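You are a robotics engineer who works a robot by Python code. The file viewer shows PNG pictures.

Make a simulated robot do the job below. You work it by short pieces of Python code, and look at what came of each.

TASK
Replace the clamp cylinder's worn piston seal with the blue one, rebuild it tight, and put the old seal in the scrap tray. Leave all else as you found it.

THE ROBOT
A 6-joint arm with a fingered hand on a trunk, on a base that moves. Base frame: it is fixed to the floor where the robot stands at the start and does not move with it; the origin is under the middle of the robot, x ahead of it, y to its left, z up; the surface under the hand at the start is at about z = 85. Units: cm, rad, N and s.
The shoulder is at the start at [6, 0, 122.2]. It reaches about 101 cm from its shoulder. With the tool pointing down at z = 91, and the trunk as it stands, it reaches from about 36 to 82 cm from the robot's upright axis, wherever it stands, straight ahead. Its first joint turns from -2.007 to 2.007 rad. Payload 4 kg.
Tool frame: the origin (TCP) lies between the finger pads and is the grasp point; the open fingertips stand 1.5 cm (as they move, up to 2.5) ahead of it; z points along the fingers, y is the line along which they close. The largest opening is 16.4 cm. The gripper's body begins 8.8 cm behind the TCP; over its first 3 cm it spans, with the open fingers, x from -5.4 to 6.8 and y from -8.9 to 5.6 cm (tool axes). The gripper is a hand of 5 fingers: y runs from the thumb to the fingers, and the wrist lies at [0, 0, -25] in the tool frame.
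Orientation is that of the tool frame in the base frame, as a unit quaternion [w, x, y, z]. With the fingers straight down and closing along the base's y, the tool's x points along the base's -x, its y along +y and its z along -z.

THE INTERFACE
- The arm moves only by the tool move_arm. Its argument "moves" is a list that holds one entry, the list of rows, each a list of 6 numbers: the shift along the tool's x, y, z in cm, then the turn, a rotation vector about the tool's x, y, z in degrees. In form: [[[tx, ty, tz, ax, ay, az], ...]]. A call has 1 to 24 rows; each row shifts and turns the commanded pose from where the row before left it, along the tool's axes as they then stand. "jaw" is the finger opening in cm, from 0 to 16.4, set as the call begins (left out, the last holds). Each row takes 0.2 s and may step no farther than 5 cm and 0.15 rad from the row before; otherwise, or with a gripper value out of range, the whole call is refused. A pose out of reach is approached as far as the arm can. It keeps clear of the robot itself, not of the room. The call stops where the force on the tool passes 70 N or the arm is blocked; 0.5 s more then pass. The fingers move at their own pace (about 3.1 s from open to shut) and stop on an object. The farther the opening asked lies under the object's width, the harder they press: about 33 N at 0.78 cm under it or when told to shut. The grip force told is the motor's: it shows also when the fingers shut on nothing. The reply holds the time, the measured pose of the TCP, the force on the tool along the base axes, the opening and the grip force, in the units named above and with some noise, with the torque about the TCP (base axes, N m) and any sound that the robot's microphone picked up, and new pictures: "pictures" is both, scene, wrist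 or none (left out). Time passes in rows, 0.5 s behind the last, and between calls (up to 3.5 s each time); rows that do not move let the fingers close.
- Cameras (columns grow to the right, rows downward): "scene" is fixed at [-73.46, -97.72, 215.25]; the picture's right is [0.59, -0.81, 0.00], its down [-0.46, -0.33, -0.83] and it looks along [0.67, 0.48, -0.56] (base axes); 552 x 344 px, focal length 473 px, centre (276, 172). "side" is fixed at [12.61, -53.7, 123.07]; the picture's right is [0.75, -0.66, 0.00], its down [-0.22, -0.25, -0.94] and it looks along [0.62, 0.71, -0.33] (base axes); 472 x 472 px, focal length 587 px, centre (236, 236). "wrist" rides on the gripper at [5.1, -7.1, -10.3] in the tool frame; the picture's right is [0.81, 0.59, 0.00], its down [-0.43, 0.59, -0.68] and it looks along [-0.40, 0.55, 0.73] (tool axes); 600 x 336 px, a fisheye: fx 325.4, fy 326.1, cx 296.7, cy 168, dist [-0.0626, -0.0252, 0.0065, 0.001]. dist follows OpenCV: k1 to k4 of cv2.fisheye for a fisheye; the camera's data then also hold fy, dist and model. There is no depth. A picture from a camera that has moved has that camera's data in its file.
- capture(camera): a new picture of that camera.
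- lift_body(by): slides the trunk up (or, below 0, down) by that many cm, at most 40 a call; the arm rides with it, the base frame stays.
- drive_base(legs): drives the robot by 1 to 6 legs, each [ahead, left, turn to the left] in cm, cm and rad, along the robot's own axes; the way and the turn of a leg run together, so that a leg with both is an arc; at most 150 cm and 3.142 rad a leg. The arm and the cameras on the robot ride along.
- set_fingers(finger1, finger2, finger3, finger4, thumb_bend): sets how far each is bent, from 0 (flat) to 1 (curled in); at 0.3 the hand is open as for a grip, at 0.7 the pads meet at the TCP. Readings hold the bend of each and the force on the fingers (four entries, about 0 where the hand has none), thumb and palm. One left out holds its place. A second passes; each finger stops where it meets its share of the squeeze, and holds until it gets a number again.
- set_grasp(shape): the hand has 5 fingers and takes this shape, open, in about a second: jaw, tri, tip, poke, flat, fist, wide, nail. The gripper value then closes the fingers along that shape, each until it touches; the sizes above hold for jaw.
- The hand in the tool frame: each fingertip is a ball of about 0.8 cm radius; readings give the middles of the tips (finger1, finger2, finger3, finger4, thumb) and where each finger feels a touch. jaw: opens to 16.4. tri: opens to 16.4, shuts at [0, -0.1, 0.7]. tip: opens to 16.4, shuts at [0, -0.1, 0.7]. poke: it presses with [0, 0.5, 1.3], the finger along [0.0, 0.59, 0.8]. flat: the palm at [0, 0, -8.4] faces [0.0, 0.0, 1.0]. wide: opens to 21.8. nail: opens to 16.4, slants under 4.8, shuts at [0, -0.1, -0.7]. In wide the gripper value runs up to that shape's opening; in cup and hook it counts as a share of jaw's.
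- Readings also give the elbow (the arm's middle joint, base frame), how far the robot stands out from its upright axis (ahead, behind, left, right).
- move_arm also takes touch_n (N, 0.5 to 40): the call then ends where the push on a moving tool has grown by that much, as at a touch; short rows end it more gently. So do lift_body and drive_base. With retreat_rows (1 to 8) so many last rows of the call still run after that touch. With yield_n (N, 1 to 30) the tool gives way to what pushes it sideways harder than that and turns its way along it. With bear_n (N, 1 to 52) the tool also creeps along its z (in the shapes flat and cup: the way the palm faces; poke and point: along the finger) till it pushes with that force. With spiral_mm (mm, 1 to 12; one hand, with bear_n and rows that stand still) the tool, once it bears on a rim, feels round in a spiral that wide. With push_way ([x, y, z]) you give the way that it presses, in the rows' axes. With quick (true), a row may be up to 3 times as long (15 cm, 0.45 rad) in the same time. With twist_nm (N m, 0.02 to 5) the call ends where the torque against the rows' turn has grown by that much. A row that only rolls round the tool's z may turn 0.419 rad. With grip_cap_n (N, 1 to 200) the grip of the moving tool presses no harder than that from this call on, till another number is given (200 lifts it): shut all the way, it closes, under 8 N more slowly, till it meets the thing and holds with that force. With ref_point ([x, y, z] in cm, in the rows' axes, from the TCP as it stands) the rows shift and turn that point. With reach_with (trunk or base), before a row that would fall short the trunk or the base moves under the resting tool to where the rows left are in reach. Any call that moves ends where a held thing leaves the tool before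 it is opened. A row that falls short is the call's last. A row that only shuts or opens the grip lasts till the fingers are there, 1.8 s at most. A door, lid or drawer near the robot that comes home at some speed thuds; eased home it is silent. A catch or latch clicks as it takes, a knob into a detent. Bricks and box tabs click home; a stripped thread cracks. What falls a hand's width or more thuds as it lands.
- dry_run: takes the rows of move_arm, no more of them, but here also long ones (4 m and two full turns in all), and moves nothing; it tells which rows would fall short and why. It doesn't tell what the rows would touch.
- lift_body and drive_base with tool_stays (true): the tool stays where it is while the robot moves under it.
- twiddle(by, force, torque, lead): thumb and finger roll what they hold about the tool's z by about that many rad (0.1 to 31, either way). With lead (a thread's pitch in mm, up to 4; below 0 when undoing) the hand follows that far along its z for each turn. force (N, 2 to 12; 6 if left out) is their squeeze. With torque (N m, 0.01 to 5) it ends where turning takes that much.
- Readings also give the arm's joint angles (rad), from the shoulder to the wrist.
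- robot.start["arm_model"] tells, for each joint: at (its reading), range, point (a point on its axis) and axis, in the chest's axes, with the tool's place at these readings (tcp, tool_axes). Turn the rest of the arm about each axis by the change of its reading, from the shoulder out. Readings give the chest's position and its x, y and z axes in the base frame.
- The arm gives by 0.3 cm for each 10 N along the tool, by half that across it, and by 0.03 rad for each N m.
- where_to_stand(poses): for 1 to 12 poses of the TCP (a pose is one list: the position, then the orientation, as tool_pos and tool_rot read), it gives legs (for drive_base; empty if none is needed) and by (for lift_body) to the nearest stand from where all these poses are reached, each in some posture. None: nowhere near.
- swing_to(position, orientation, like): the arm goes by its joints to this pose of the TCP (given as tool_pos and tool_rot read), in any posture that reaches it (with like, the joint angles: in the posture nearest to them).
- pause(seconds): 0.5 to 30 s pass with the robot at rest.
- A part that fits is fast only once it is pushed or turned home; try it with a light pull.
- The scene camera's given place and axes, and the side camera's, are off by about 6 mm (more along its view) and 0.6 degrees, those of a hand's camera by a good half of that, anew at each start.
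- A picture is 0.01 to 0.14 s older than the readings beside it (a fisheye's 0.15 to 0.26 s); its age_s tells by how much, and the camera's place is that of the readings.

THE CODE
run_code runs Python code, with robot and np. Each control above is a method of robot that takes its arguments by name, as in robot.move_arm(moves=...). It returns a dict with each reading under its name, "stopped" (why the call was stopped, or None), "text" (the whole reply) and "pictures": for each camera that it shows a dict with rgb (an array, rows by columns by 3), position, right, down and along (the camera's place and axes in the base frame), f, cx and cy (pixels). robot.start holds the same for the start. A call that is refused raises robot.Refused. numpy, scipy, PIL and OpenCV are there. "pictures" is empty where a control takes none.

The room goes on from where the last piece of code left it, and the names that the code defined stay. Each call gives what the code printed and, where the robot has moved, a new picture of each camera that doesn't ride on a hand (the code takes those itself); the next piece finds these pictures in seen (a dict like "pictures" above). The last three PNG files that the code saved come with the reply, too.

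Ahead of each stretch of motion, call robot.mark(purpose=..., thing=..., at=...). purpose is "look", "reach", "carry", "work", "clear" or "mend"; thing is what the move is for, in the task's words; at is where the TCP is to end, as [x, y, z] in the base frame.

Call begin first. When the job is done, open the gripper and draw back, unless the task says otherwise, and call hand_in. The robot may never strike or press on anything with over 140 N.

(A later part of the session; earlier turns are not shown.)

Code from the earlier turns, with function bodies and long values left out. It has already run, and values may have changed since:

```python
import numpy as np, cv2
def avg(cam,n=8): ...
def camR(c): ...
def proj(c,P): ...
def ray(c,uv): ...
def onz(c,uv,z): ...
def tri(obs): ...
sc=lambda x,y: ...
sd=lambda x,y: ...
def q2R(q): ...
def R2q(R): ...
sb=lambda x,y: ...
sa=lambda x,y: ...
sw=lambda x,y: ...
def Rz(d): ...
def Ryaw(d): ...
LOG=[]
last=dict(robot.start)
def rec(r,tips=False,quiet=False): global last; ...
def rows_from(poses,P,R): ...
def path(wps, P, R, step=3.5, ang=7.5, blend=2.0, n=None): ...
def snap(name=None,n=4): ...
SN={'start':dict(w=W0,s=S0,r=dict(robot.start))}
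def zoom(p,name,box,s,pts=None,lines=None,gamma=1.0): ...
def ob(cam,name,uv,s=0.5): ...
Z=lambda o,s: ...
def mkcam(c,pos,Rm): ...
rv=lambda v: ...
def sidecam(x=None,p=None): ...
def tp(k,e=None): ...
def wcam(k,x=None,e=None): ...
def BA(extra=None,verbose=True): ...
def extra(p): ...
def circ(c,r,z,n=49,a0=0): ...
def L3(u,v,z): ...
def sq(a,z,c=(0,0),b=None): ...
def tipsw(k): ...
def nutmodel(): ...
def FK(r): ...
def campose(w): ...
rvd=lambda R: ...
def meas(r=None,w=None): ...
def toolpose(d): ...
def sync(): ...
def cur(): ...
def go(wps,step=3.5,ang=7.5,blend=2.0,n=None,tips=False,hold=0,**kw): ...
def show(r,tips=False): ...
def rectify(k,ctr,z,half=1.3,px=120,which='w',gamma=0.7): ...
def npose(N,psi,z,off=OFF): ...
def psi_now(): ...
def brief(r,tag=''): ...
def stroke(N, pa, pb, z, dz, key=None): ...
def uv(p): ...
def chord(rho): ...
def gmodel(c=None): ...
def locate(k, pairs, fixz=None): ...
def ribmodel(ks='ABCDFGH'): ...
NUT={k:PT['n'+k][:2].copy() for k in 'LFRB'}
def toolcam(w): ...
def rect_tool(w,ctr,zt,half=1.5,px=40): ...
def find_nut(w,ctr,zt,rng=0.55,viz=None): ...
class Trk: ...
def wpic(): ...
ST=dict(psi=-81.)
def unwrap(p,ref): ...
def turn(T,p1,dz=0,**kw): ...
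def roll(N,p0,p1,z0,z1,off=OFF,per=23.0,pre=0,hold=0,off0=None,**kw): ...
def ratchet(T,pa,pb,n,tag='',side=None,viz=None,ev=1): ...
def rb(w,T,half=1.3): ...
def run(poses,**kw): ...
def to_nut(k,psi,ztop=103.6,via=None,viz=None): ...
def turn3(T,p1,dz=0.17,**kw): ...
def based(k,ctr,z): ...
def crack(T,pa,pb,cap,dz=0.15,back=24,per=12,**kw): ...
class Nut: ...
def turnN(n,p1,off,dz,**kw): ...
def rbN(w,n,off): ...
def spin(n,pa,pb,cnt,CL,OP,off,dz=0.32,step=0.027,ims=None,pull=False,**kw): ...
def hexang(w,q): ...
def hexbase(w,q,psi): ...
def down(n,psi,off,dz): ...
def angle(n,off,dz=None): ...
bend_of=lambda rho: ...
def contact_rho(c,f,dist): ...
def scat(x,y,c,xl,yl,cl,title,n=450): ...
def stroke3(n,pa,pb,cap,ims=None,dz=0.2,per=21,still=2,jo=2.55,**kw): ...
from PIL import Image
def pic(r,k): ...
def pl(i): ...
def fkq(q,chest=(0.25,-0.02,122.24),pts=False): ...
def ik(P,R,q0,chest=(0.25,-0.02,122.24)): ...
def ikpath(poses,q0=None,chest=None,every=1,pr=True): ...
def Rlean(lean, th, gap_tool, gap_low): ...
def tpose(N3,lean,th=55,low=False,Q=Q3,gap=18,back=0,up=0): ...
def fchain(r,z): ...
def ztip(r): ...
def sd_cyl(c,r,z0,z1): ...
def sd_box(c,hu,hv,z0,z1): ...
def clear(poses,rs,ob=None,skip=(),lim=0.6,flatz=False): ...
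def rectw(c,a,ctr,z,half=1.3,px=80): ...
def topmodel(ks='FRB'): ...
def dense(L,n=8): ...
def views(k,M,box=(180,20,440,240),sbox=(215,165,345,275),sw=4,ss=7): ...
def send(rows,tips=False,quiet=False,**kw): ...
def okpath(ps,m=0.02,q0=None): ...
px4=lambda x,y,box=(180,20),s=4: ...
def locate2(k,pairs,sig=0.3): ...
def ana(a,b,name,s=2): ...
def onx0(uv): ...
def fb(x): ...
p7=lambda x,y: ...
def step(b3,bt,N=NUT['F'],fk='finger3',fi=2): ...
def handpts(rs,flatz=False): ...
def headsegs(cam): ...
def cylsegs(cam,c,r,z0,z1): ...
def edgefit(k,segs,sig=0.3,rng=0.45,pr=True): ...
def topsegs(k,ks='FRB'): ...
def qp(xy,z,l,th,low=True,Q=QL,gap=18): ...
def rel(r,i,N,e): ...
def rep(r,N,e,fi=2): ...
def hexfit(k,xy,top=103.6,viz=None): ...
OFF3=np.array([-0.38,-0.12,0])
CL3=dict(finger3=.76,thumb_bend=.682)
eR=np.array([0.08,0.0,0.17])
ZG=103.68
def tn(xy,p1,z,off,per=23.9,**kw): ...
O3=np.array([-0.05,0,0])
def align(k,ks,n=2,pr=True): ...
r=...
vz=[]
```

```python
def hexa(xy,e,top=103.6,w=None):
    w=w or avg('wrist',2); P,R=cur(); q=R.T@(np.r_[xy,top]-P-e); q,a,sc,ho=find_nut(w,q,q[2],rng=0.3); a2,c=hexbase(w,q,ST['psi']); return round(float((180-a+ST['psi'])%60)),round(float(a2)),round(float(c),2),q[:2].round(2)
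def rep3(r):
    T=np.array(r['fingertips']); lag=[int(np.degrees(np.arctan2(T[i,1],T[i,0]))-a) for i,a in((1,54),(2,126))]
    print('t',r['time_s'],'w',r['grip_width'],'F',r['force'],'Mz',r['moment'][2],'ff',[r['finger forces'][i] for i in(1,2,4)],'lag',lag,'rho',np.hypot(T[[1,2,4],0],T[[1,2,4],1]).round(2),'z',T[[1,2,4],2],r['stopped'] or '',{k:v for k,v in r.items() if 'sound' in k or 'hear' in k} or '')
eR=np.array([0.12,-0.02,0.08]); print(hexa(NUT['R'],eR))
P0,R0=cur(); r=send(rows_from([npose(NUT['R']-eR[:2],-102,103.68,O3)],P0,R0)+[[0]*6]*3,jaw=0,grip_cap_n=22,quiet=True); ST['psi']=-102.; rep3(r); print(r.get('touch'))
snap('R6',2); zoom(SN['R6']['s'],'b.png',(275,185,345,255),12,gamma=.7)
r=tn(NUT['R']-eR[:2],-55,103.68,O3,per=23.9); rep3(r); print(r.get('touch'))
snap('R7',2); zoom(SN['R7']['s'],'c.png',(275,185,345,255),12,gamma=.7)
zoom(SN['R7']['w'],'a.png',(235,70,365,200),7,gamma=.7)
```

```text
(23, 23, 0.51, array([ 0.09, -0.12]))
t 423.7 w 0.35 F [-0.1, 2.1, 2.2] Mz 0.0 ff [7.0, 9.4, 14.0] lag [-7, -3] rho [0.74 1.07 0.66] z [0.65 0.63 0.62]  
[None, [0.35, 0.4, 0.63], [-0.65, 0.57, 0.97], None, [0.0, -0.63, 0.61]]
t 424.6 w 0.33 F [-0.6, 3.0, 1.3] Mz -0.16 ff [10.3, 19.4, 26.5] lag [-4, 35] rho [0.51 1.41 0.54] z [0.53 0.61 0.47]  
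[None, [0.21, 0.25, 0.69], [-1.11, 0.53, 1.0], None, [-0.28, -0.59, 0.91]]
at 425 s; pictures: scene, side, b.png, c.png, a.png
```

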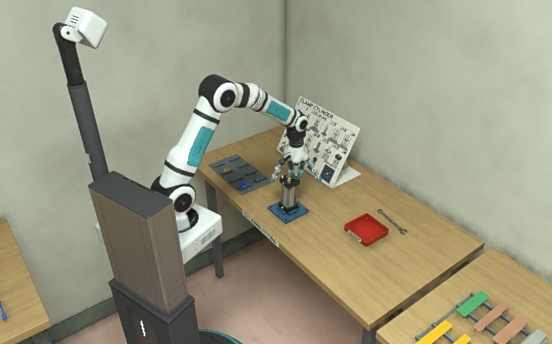

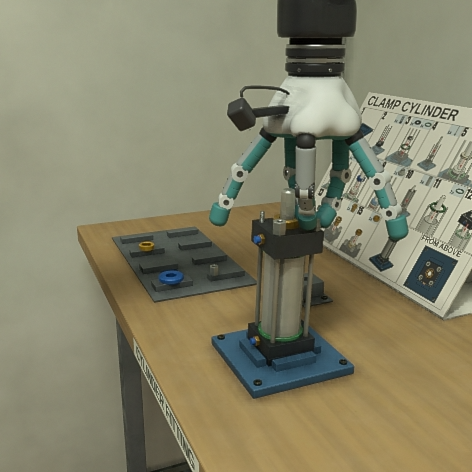

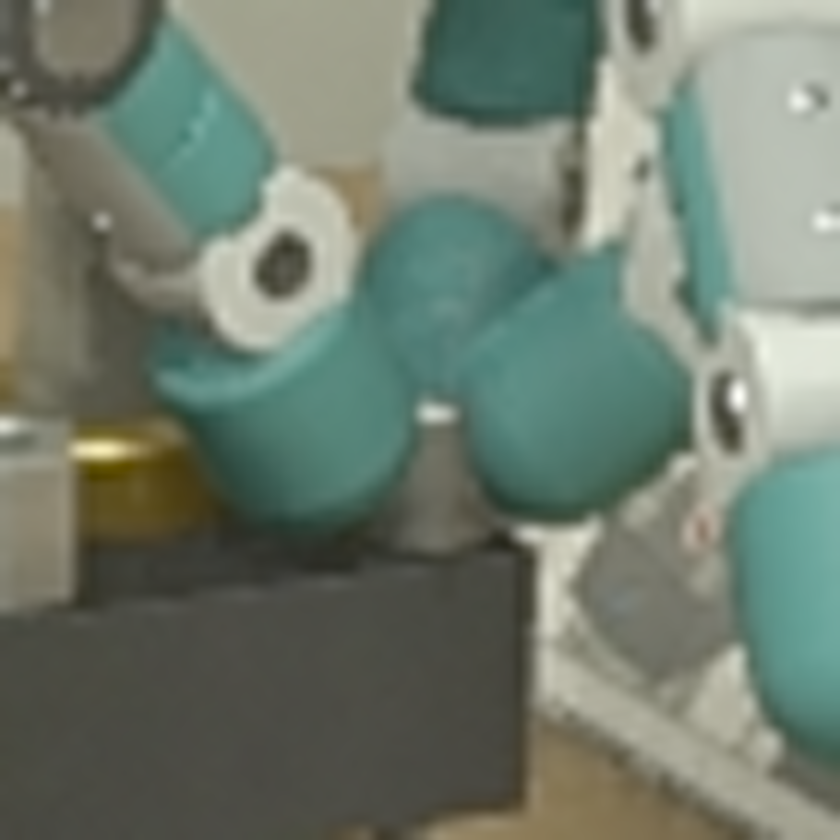

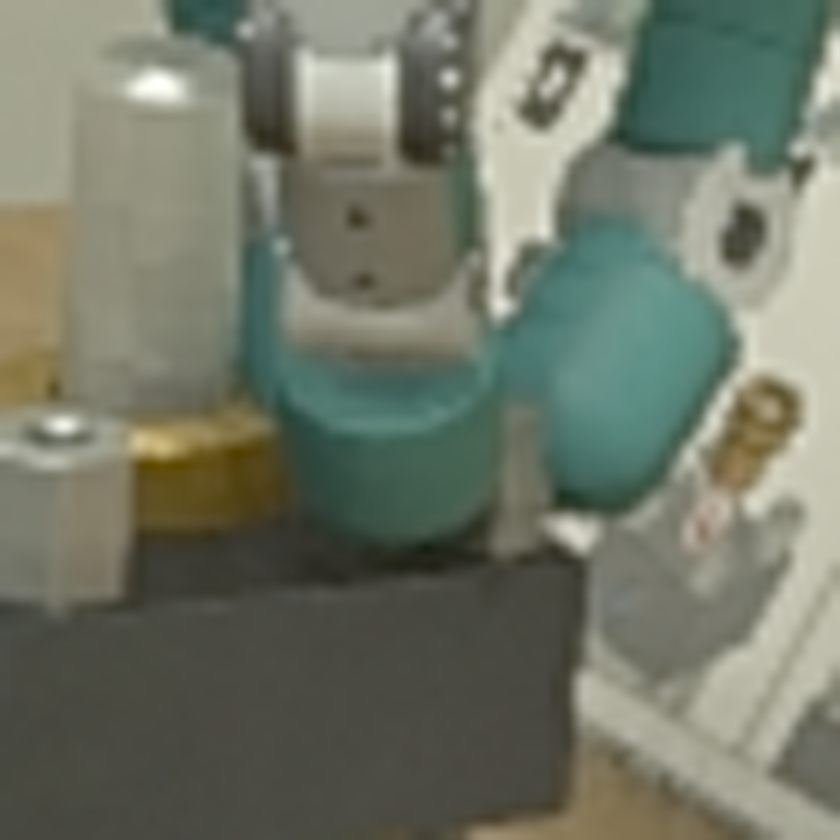

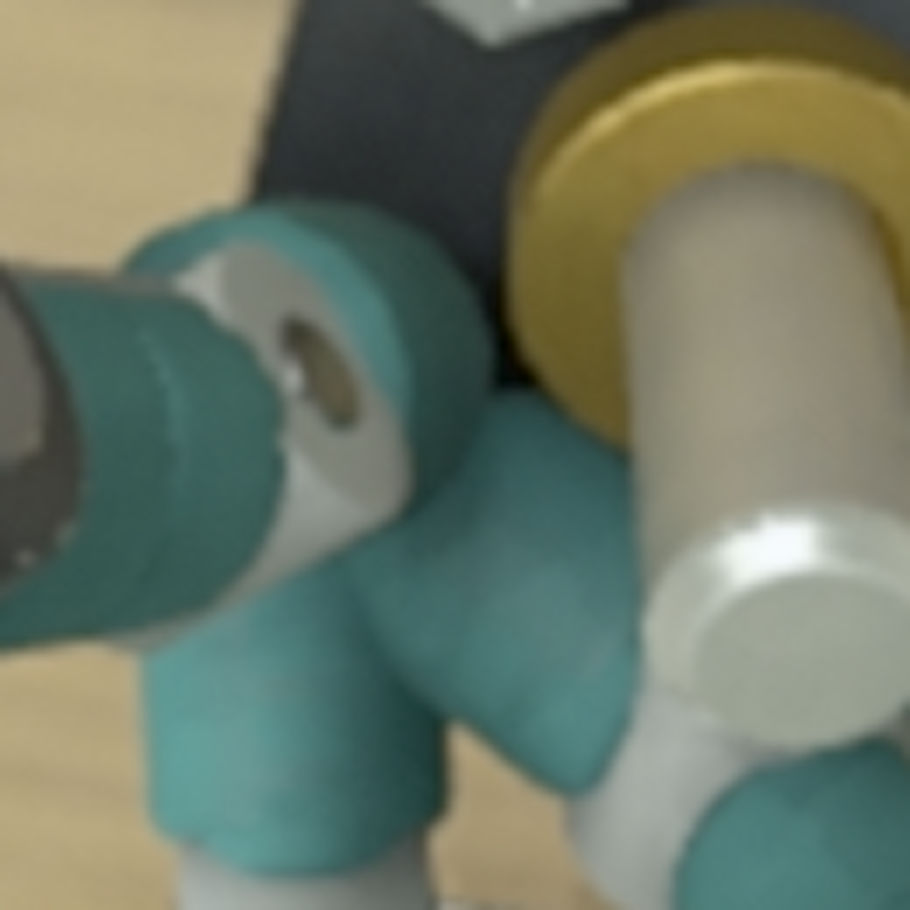

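```python
def back3(xy,pa,z,off=O3,jo=2.3,pre=2,per=18): return tn(xy,pa,z,off,per=per,pre=pre,jaw=jo)
r=back3(NUT['R']-eR[:2],-100,103.8); rep3(r)
e=align('R8','FRB'); print(hexa(NUT['R'],e)); vz=[]; print(hexfit('R8',np.array(NUT['R']),viz=vz),hexfit('R8',np.array(NUT['F']),viz=vz),hexfit('R8',np.array(NUT['B']),viz=vz)); Image.fromarray(np.hstack(vz)).save('c.png')
```

```text
t 426.7 w 2.28 F [0.5, -0.4, 0.2] Mz -0.01 ff [0.1, 0.1, 0.0] lag [0, 2] rho [2.02 1.99 1.94] z [0.7  0.67 0.75]  
edgefit R8 shift [-0.09 -0.16  0.17] score 0.50 vs CMD [ 0.03 -0.05  0.17]
(35, 28, 0.46, array([-0.03,  0.01]))
(24, 0.84, 0.06) (16, 0.89, 0.11) (58, 0.86, 0.08)
at 427 s; pictures: scene, side, c.png
```

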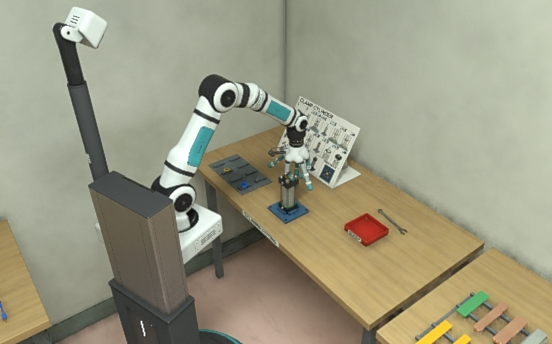

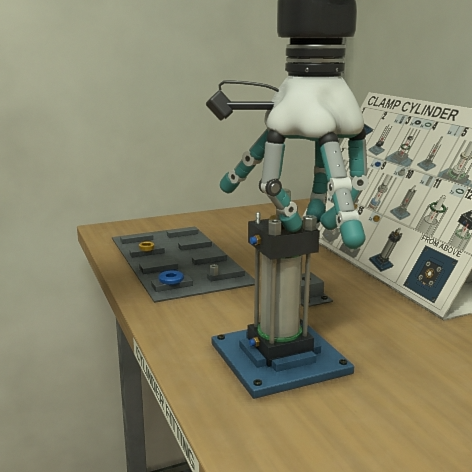

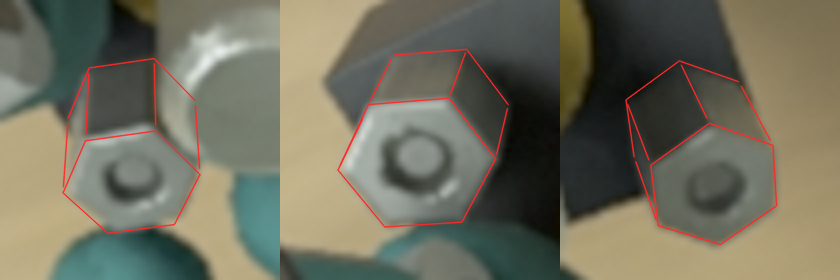

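```python
eR=np.array([0.08,-0.03,0.12])
P0,R0=cur(); r=send(rows_from([npose(NUT['R']-eR[:2],-102,103.72,O3)],P0,R0)+[[0]*6]*4,jaw=0,grip_cap_n=7.5,quiet=True); ST['psi']=-102.; rep3(r)
n_=0
while max(r['finger forces'])<2.5 and n_<4: r=send([[0]*6]*2,jaw=0,quiet=True); rep3(r); n_+=1
print(r.get('touch')); snap('R9',2); zoom(SN['R9']['s'],'b.png',(275,185,345,255),12,gamma=.7); zoom(SN['R9']['w'],'a.png',(235,70,365,200),7,gamma=.7)
```

```text
t 428.1 w 0.0 F [1.7, 1.7, -0.2] Mz 0.02 ff [3.8, 4.0, 6.2] lag [-8, -1] rho [0.74 1.16 0.76] z [0.74 0.71 0.68]  
[None, [0.29, 0.39, 0.71], [-0.5, 0.68, 0.71], None, [-0.1, -0.59, 0.69]]
at 428 s; pictures: scene, side, b.png, a.png
```

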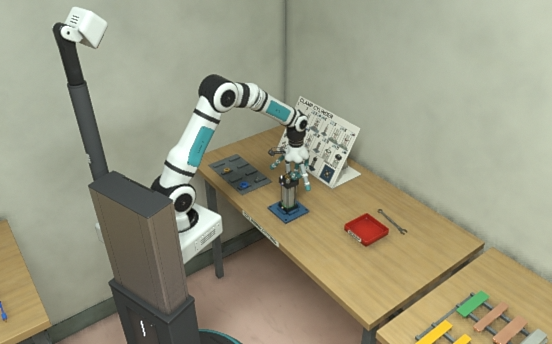

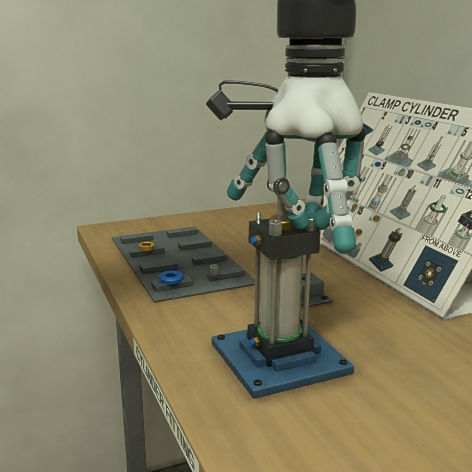

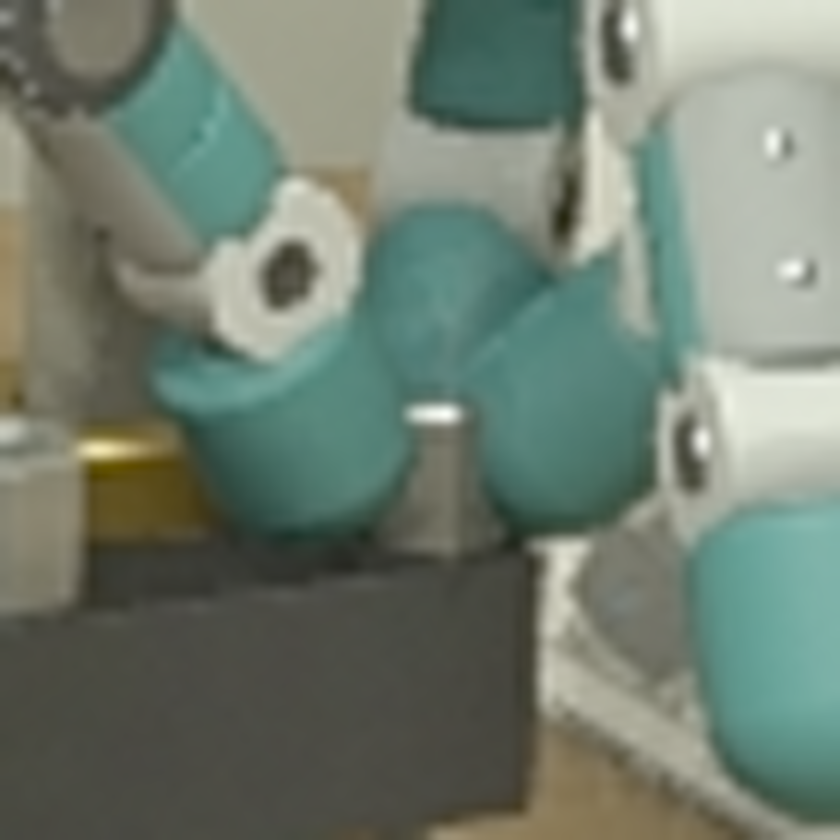

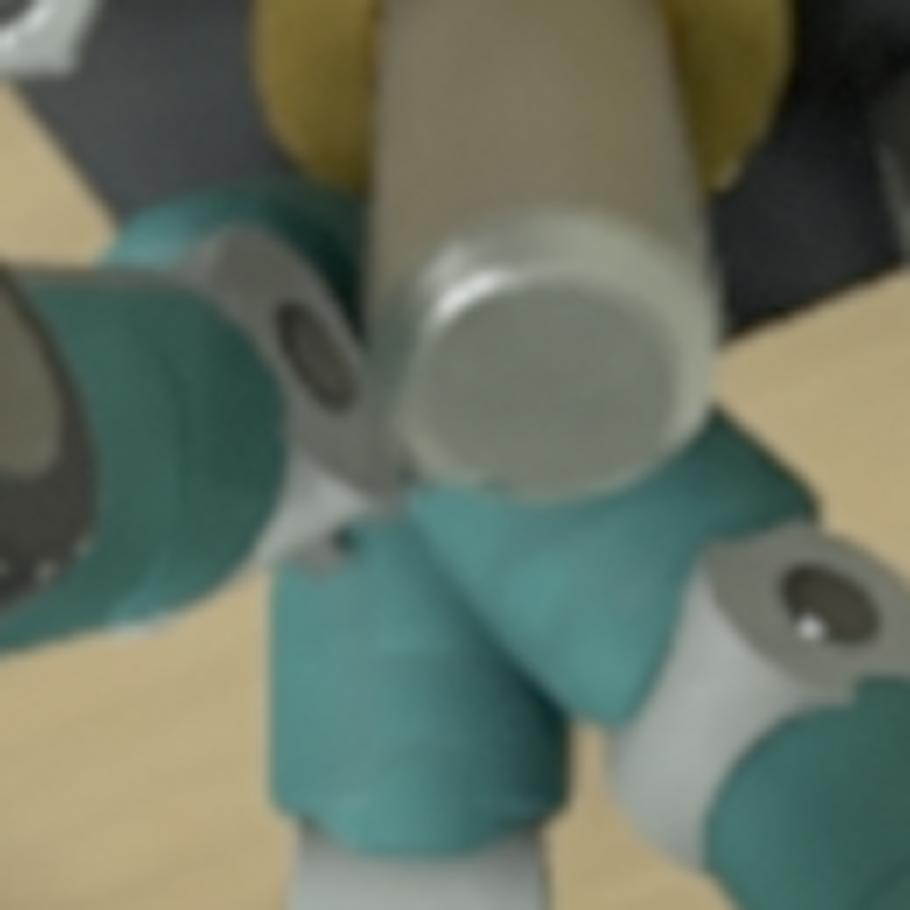

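```python
r=tn(NUT['R']-eR[:2],-54,103.72,O3,per=23.9,jaw=0,grip_cap_n=10); rep3(r)
r=back3(NUT['R']-eR[:2],-100,103.9); rep3(r)
e=align('R10','FRB'); print(hexa(NUT['R'],e)); vz=[]; print(hexfit('R10',np.array(NUT['R']),viz=vz)); Image.fromarray(np.hstack(vz)).save('c.png')
```

```text
t 429.4 w 0.05 F [-0.3, 3.3, 1.0] Mz -0.02 ff [0.0, 0.1, 0.0] lag [-7, 14] rho [0.7  0.83 0.01] z [0.77 0.63 0.17]  
t 431.7 w 2.29 F [-0.4, 0.4, 0.7] Mz 0.02 ff [0.0, 0.0, 0.0] lag [-1, 0] rho [2.01 1.99 1.98] z [0.68 0.7  0.69]  
edgefit R10 shift [-0.05 -0.3   0.1 ] score 0.56 vs CMD [-0.01 -0.17  0.12]
(17, 22, 0.5, array([0.08, 0.01]))
(14, 0.86, 0.09)
at 432 s; pictures: scene, side, c.png
```

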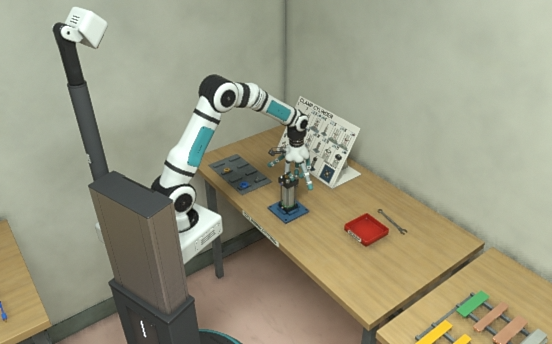

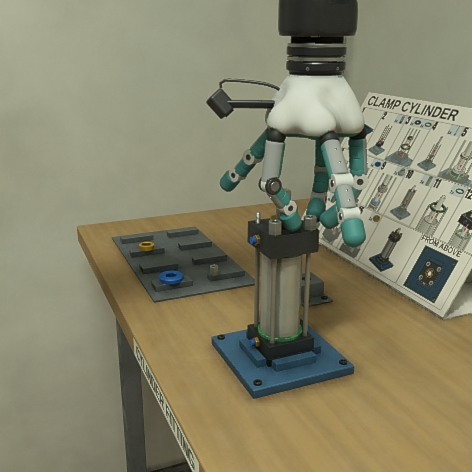

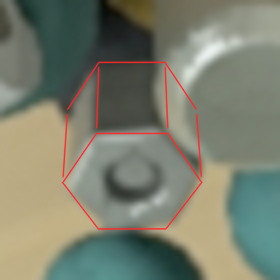

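```python
snap('R11',12)
ks=['start','h1','tF2','tF8','R0','R11']
ims=[zoom(SN[k]['s'],None,(262,200,322,242),8,gamma=.6) for k in ks]
Image.fromarray(np.vstack([np.hstack(ims[:2]),np.hstack(ims[2:4]),np.hstack(ims[4:])])).save('a.png')
```

```text
at 432 s; pictures: a.png
```

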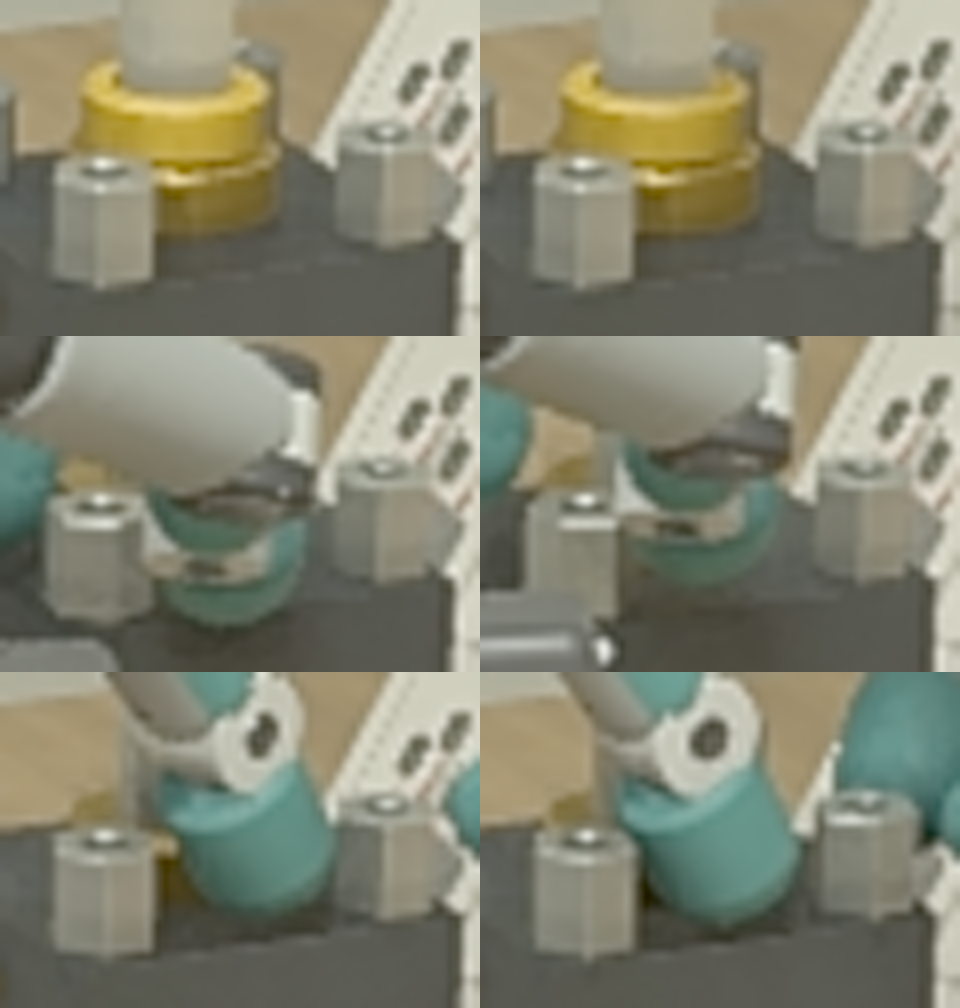

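```python
OFF3=np.array([-0.42,-0.02,0]); CL3=dict(finger3=.73,thumb_bend=.682); OP3=dict(finger3=.652,thumb_bend=.66)
eR=np.array([0.03,-0.1,0.12])
send([[0]*6],grip_cap_n=20,quiet=True)
r=rec(robot.set_fingers(finger1=.05,finger2=.05,finger4=.05,finger3=.648,thumb_bend=.655),quiet=True)
r=tn(NUT['R']-eR[:2],-91,103.95,OFF3,per=9,pre=4); print(r['fingertips'][1],r['force'])
def rbq(w,xy,e,top=103.6,h=1.3):
    P,R=cur(); q=R.T@(np.r_[xy,top]-P-e); im=rect_tool(w,q,q[2],h,100); return (255*(np.clip(im,0,255)/255)**.8).astype(np.uint8)
ims=[rbq(wpic(),NUT['R'],eR)]
r=rec(robot.set_fingers(**CL3),quiet=True); rep(r,NUT['R'],eR); ims.append(rbq(wpic(),NUT['R'],eR))
if r['fingertips'][1][0]>4.5 and np.hypot(*r['force'][:2])<3.5:
    for p in(-61,-1):
        r=tn(NUT['R']-eR[:2],p,103.95,OFF3,per=20,hold=1); rep(r,NUT['R'],eR); ims.append(rbq(wpic(),NUT['R'],eR))
        if r['stopped']: break
Image.fromarray(np.hstack(ims)).save('c.png')
```

```text
[6.72, 9.29, -0.92] [0.1, -0.1, -0.7]
t 436.1 F [1.9, -0.1, -0.5] [0.62, -0.59, 0.23] Mz -0.05 ff 4.6 3.0 tool [-1.0, 1.21, 0.89] [-0.02, -1.22, 0.62] 
    f [  1.22  -0.6  103.18] [  0.85  -0.14 103.22] th [ -1.19   0.42 103.45] [ -0.73   0.04 103.46]  
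t 437.2 F [2.5, 0.2, -0.3]  Mz -0.02 ff 3.9 2.1 tool [-0.82, 1.17, 0.93] [0.03, -1.24, 0.8] 
    f [  1.23   0.23 103.14] [  0.75  -0.08 103.2 ] th [ -1.29  -0.2  103.27] [ -0.62   0.01 103.29]  
t 438.5 F [0.3, 0.6, 0.3]  Mz 0.03 ff 2.4 2.0 tool [-0.84, 1.06, 0.84] [0.03, -1.24, 0.8] 
    f [  0.44   1.07 103.23] [  0.41   0.46 103.35] th [ -0.47  -1.21 103.27] [ -0.37  -0.68 103.25]
at 438 s; pictures: scene, side, c.png
```

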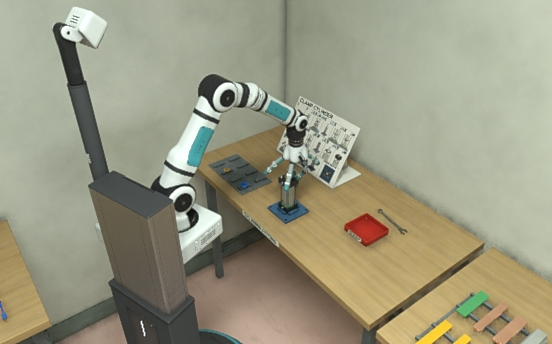

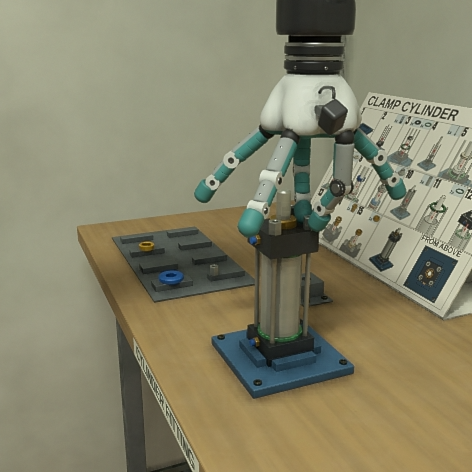

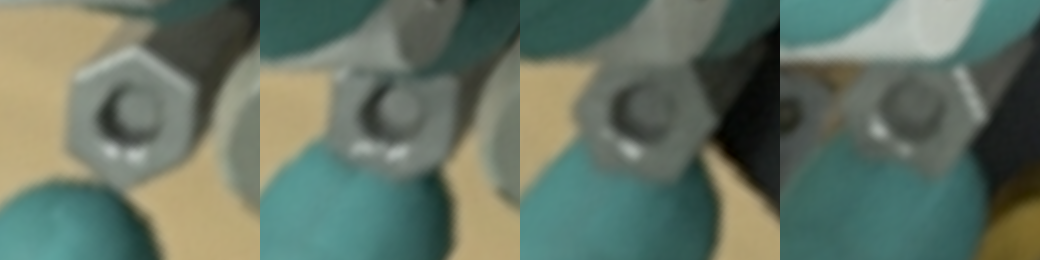

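```python
ims=[rbq(avg('wrist',3),NUT['R'],eR)]
r=tn(NUT['R']-eR[:2],-28,103.95,OFF3,per=14,hold=1); rep(r,NUT['R'],eR); ims.append(rbq(avg('wrist',3),NUT['R'],eR))
Image.fromarray(np.hstack(ims)).resize((1040,520),Image.BICUBIC).save('c.png')
```

```text
t 439.5 F [-1.1, 0.4, 1.4]  Mz -0.02 ff 3.5 4.0 tool [-0.67, 1.17, 0.8] [0.01, -1.29, 0.54] 
    f [  0.78   0.93 103.27] [  0.61   0.5  103.37] th [ -0.98  -0.92 103.53] [ -0.34  -0.55 103.44]
at 439 s; pictures: scene, side, c.png
```

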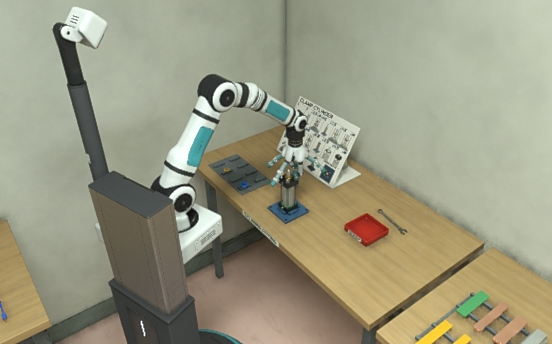

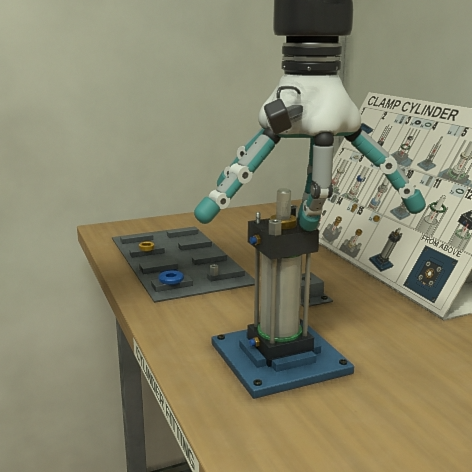

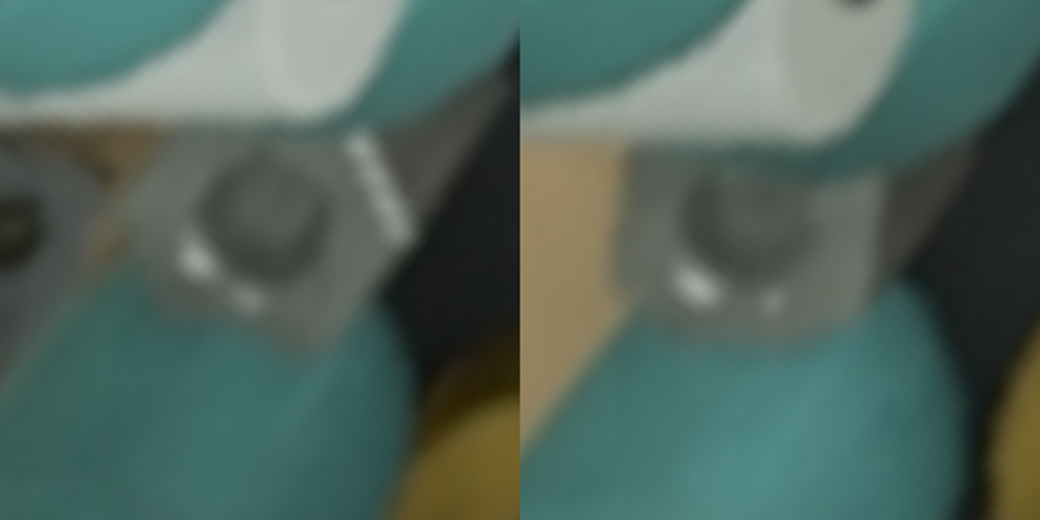

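```python
r=rec(robot.set_fingers(**OP3),quiet=True)
r=tn(NUT['R']-eR[:2],-100,103.82,O3,per=12,jaw=2.0,grip_cap_n=33)
while abs(np.hypot(*last['fingertips'][1][:2])-1.8)>0.3: r=send([[0]*6]*2,jaw=2.0,quiet=True)
rep3(r); e=align('R12','FRB'); print(hexa(NUT['R'],e))
P0,R0=cur(); rows=rows_from([npose(NUT['R']-e[:2],-100,103.93-e[2],O3)],P0,R0); ims=[]
for j in(1.3,0.99,0.68):
    r=send(rows+[[0]*6],jaw=j,quiet=True); rows=[]; print(j,end=' '); rep3(r); print('   ',r.get('touch'))
    ims.append(zoom(avg('side',2),None,(290,200,330,240),10,gamma=.7))
    if np.hypot(*r['force'][:2])>3.5: break
Image.fromarray(np.hstack(ims)).save('c.png')
```

```text
t 443.2 w 2.18 F [0.0, -0.2, 0.2] Mz 0.01 ff [0.0, 0.0, 0.0] lag [2, 0] rho [1.81 1.72 1.84] z [0.68 0.57 0.56]  
edgefit R12 shift [-0.04 -0.16  0.  ] score 0.58 vs CMD [ 0.12 -0.07  0.04]
(23, 25, 0.58, array([ 0.01, -0.16]))
1.3 t 444.1 w 1.5 F [-0.2, 1.8, -0.3] Mz -0.02 ff [5.4, 6.8, 9.4] lag [2, 0] rho [1.16 1.43 1.12] z [0.44 0.59 0.39]  
    [None, [0.51, 0.65, 0.5], [-0.54, 0.53, 0.63], None, [-0.23, -0.54, 0.43]]
0.99 t 444.8 w 1.59 F [0.4, 0.7, -0.1] Mz -0.04 ff [7.0, 9.1, 12.5] lag [2, 0] rho [1.16 1.43 1.12] z [0.44 0.59 0.39]  
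    [None, [0.42, 0.63, 0.5], [-0.6, 0.63, 0.56], None, [-0.14, -0.62, 0.53]]
0.68 t 445.4 w 1.51 F [0.7, 1.3, -0.8] Mz -0.02 ff [9.7, 12.9, 18.4] lag [2, 0] rho [1.16 1.43 0.99] z [0.44 0.59 0.37]  
    [None, [0.35, 0.55, 0.55], [-0.47, 0.72, 0.64], None, [-0.19, -0.63, 0.53]]
at 445 s; pictures: scene, side, c.png
```

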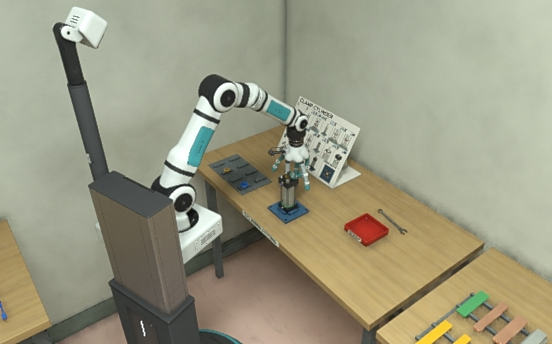

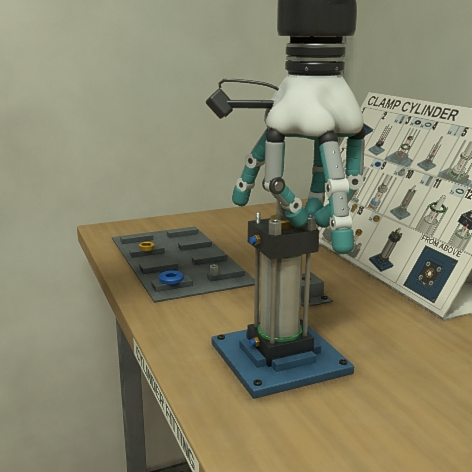

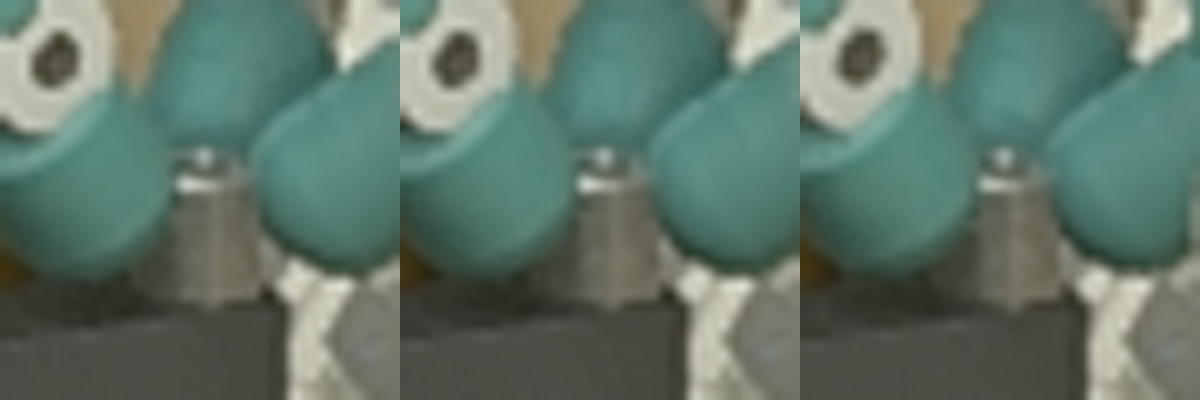

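```python
eR=e.copy(); ims=[]
for p in(-78,-55):
    r=tn(NUT['R']-eR[:2],p,103.93-eR[2],O3,per=23.9); rep3(r); print('   ',r.get('touch'))
    ims.append(zoom(avg('side',2),None,(290,200,330,240),10,gamma=.7))
    if np.hypot(*r['force'][:2])>3.8 or r['stopped']: break
Image.fromarray(np.hstack(ims)).save('c.png')
```

```text
t 446.1 w 1.52 F [-0.6, -0.9, 1.6] Mz -0.09 ff [12.6, 13.5, 22.2] lag [13, 12] rho [1.28 1.31 0.99] z [0.51 0.63 0.37]  
    [None, [0.34, 0.71, 0.48], [-0.67, 0.64, 0.61], None, [0.12, -0.61, 0.5]]
t 446.9 w 1.55 F [1.0, -1.6, 8.3] Mz -0.1 ff [17.0, 19.9, 31.5] lag [19, 28] rho [0.89 1.03 0.75] z [0.26 0.35 0.17]  
    [None, [0.26, 0.67, 1.06], [-0.51, 0.48, 1.05], None, [-0.3, -0.69, 1.04]]
at 447 s; pictures: scene, side, c.png
```

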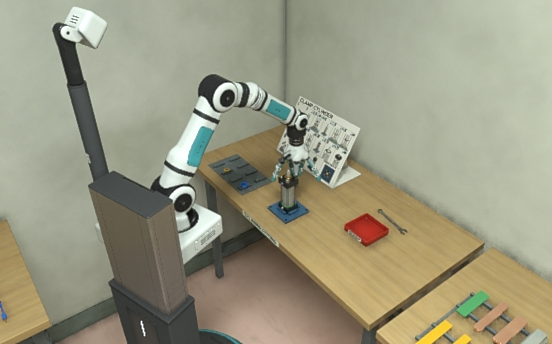

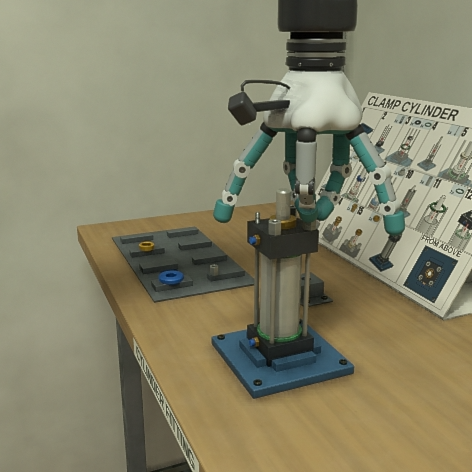

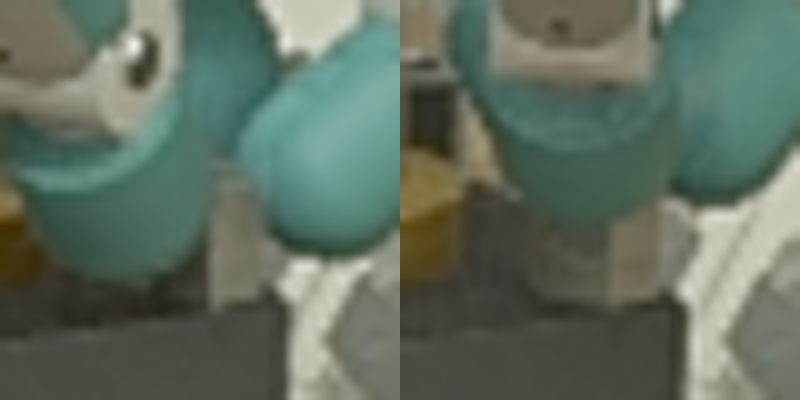

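```python
r=back3(NUT['R']-eR[:2],-103,103.9,jo=2.1); rep3(r)
e=align('R13','FRB'); print(hexa(NUT['R'],e),hexfit('R13',np.array(NUT['R']))); eR=(e+eR)/2
def grip3(xy,e,psi,z=103.84,j=1.0,cap=26,off=O3,n=2):
    P0,R0=cur(); r=send(rows_from([npose(np.array(xy)-e[:2],psi,z-e[2],off)],P0,R0)+[[0]*6]*n,jaw=j,grip_cap_n=cap,quiet=True); ST['psi']=float(psi); rep3(r); return r
r=grip3(NUT['R'],eR,-103)
ims=[zoom(avg('side',2),None,(290,200,330,240),8,gamma=.7)]
if r['grip_width']>1.2:
  for p,z in((-80,103.6),(-58,103.5),(-40,103.45)):
    r=tn(NUT['R']-eR[:2],p,z-eR[2],O3,per=12); rep3(r); print('   ',r.get('touch'))
    ims.append(zoom(avg('side',2),None,(290,200,330,240),8,gamma=.7))
    if np.hypot(*r['force'][:2])>4.5 or r['stopped'] or r['force'][2]>12: break
Image.fromarray(np.hstack(ims)).save('c.png')
```

```text
t 449.2 w 2.03 F [0.4, 0.5, 0.0] Mz 0.01 ff [0.0, 0.0, 0.1] lag [3, 0] rho [1.95 1.84 1.77] z [0.69 0.69 0.7 ]  
edgefit R13 shift [-0.06 -0.17 -0.01] score 0.60 vs CMD [ 0.06 -0.18  0.05]
(26, 25, 0.46, array([ 0.09, -0.06])) (38, 0.75, 0.03)
t 450.3 w 1.39 F [1.6, 0.2, 0.5] Mz 0.01 ff [8.8, 9.8, 13.2] lag [3, -1] rho [1.2  1.37 1.08] z [0.53 0.61 0.35]  
t 451.2 w 1.45 F [0.3, -1.2, 3.5] Mz -0.01 ff [8.6, 7.2, 11.0] lag [7, 9] rho [1.24 1.3  1.21] z [0.49 0.54 0.55]  
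    [None, [0.34, 0.65, 0.47], [-0.5, 0.43, 0.54], None, [0.12, -0.73, 0.52]]
t 452.1 w 1.41 F [2.0, -2.7, 4.1] Mz -0.13 ff [12.7, 10.9, 15.6] lag [16, 16] rho [1.23 1.23 1.1 ] z [0.5  0.5  0.59]  
    [None, [0.31, 0.7, 0.47], [-0.49, 0.46, 0.52], None, [-0.02, -0.56, 0.59]]
t 453.0 w 1.33 F [1.9, -2.3, 4.4] Mz -0.26 ff [17.4, 13.4, 14.5] lag [2, 21] rho [1.19 1.31 1.1 ] z [0.5  0.45 0.59]  
    [None, [0.66, 0.96, 0.61], [-0.66, 0.58, 0.46], None, [-0.17, -0.74, 0.49]]
at 453 s; pictures: scene, side, c.png
```

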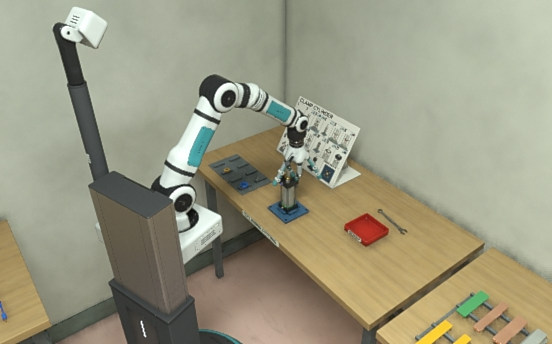

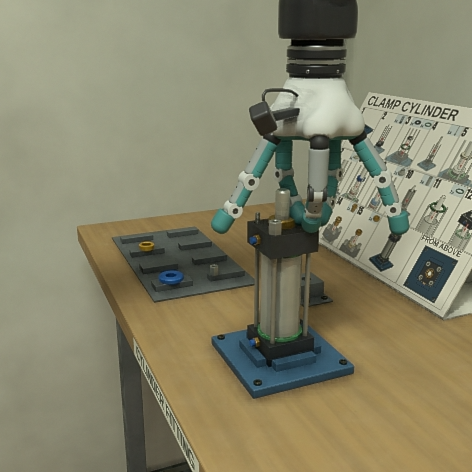

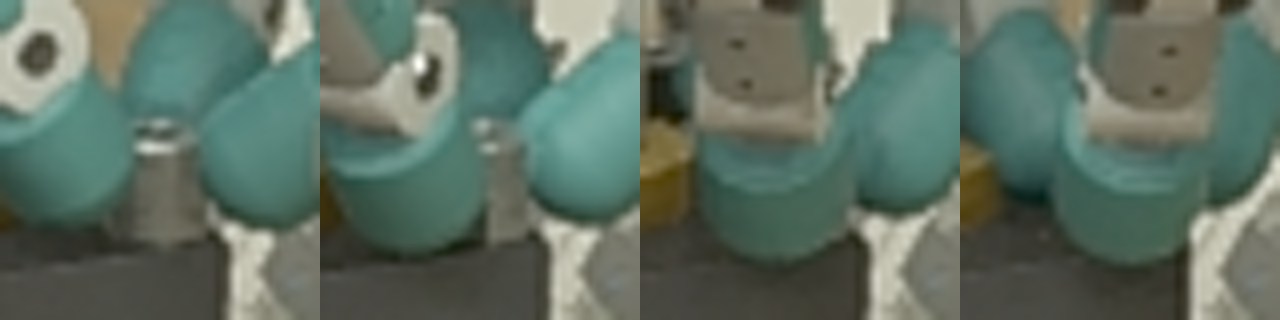

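```python
print(last['finger forces'],last['fingertips'])
r=back3(NUT['R']-eR[:2],-103,103.9,jo=2.1); rep3(r)
e=align('R14','FRB'); vz=[]; print(hexa(NUT['R'],e),hexfit('R14',np.array(NUT['R']),viz=vz)); eR=(e+eR)/2
Image.fromarray(np.hstack([rbq(SN[k]['w'],NUT['R'],eR) for k in('R12','R13','R14')])).save('c.png')
```

```text
[0.0, 17.4, 13.4, 0.1, 14.5, 0.0] [[9.57, -3.12, 0.29], [0.65, 1.0, 0.5], [-1.1, 0.71, 0.45], [-8.9, -2.81, 0.45], [-0.08, -1.1, 0.59]]
t 455.8 w 2.16 F [0.3, 0.3, -0.9] Mz 0.0 ff [0.0, 0.0, 0.0] lag [-1, -4] rho [1.73 1.73 1.82] z [0.59 0.64 0.61]  
edgefit R14 shift [ 0.01 -0.1   0.04] score 0.60 vs CMD [-0.  -0.1  0.1]
(26, 30, 0.45, array([-0.01,  0.05])) (36, 0.71, 0.03)
at 456 s; pictures: scene, side, c.png
```

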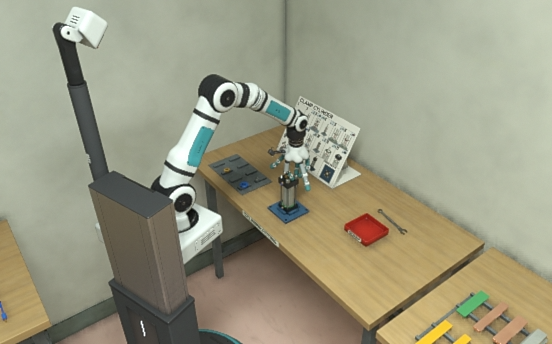

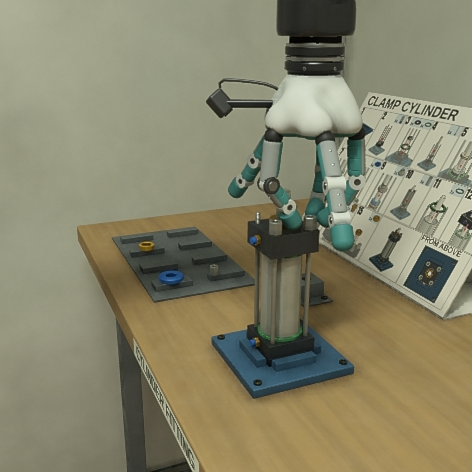

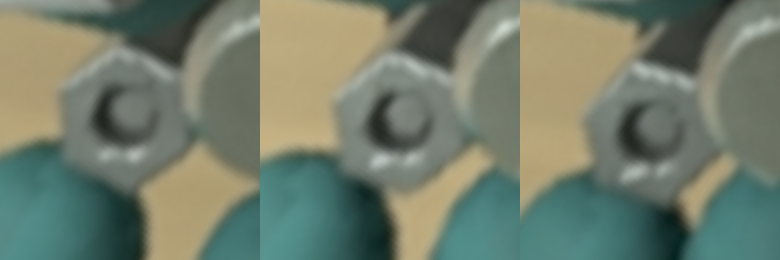

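```python
for i in range(0,6):
    pl(i); print('     ',[l for l in LOG[i]['text'].split('\n') if not any(l.startswith(k) for k in ['time_s','tool_','force','moment','grip_','grasp_','finger forces','fingertips','joint','elbow','trunk','robot x','stands','chest','mean','pictures'])])
ims=[]
for k in ['h1','nL1','nL2','nL3','nL3b','nL4','nL5','nL6','a0','a1','a2','a3','b0','b1','b2']:
    P,R=tp(k); r=SN[k]['r']; w=SN[k]['w']; c=wcam(k)
    im=rectw(c,w['f32'],np.array(NUT['L'])-[.15,-.1],103.6,1.5,66); im=(255*(np.clip(im,0,255)/255)**.7).astype(np.uint8).copy()
    cv2.putText(im,'%s %.0f'%(k,r['time_s']),(2,14),0,.5,(255,0,0),1); ims.append(im)
Image.fromarray(np.vstack([np.hstack(ims[i:i+5]) for i in(0,5,10)])).save('a.png')
```

```text
0 0.9 psi 0 [ 49.7  17.1 109.8] F [-0.6, 0.4, -0.7] Mz 0.0 ff [0.0, 0.0, 0.0] [5.26 7.26 0.7 ] [-5.31  7.42  0.69] [ 0.01 -9.09  0.77]
      ['shape: tip', 'bend: [0.08, 0.3, 0.3, 0.08, 0.3]']
1 4.0 psi -45 [ 58.  -10.2 111.6] F [1.2, -0.1, -0.6] Mz -0.03 ff [0.0, 0.0, 0.0] [2.17 2.98 0.65] [-2.17  3.02  0.62] [-0.06 -3.89  0.59]
      ['shape: tip', 'bend: [0.0, 0.56, 0.56, 0.0, 0.55]']
2 5.7 psi -45 [ 56.8  -7.  105.8] F [-0.5, -0.2, 0.3] Mz 0.0 ff [0.0, 0.0, 0.0] [0.86 1.27 0.42] [-0.9   1.27  0.49] [ 0.04 -1.6   0.56]
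      ['shape: tip', 'bend: [0.04, 0.67, 0.67, 0.04, 0.65]']
3 7.1 psi -45 [ 56.6  -7.1 103.7] F [0.5, -0.2, 0.1] Mz 0.0 ff [0.0, 0.0, 0.0] [1.26 1.8  0.78] [-1.33  1.83  0.7 ] [-0.08 -2.25  0.68]
      ['shape: tip', 'bend: [0.0, 0.63, 0.63, 0.0, 0.63]']
4 13.3 psi -28 [ 56.6  -6.9 103.9] F [-0.1, -1.5, -0.2] Mz -0.02 ff [0.5, 0.2, 0.5] [0.59 0.44 0.46] [-0.6   1.15  0.83] [-0.05 -1.21  0.43]
      ['shape: tip', 'bend: [0.27, 0.71, 0.67, 0.27, 0.68]', 'touch: [-, [0.19, 0.29, 0.45], -, -, [-0.25, -0.65, 0.49]]', 'fingers rolled: -0.297', 'strokes: 1']
5 14.6 psi -45 [ 56.9  -7.2 103.9] F [-0.2, 0.7, -0.3] Mz 0.01 ff [0.0, 0.1, 0.1] [1.35 1.68 0.62] [-1.25  1.79  0.77] [ 0.01 -2.14  0.6 ]
      ['shape: tip', 'bend: [0.0, 0.64, 0.63, 0.01, 0.63]']
at 456 s; pictures: a.png
```

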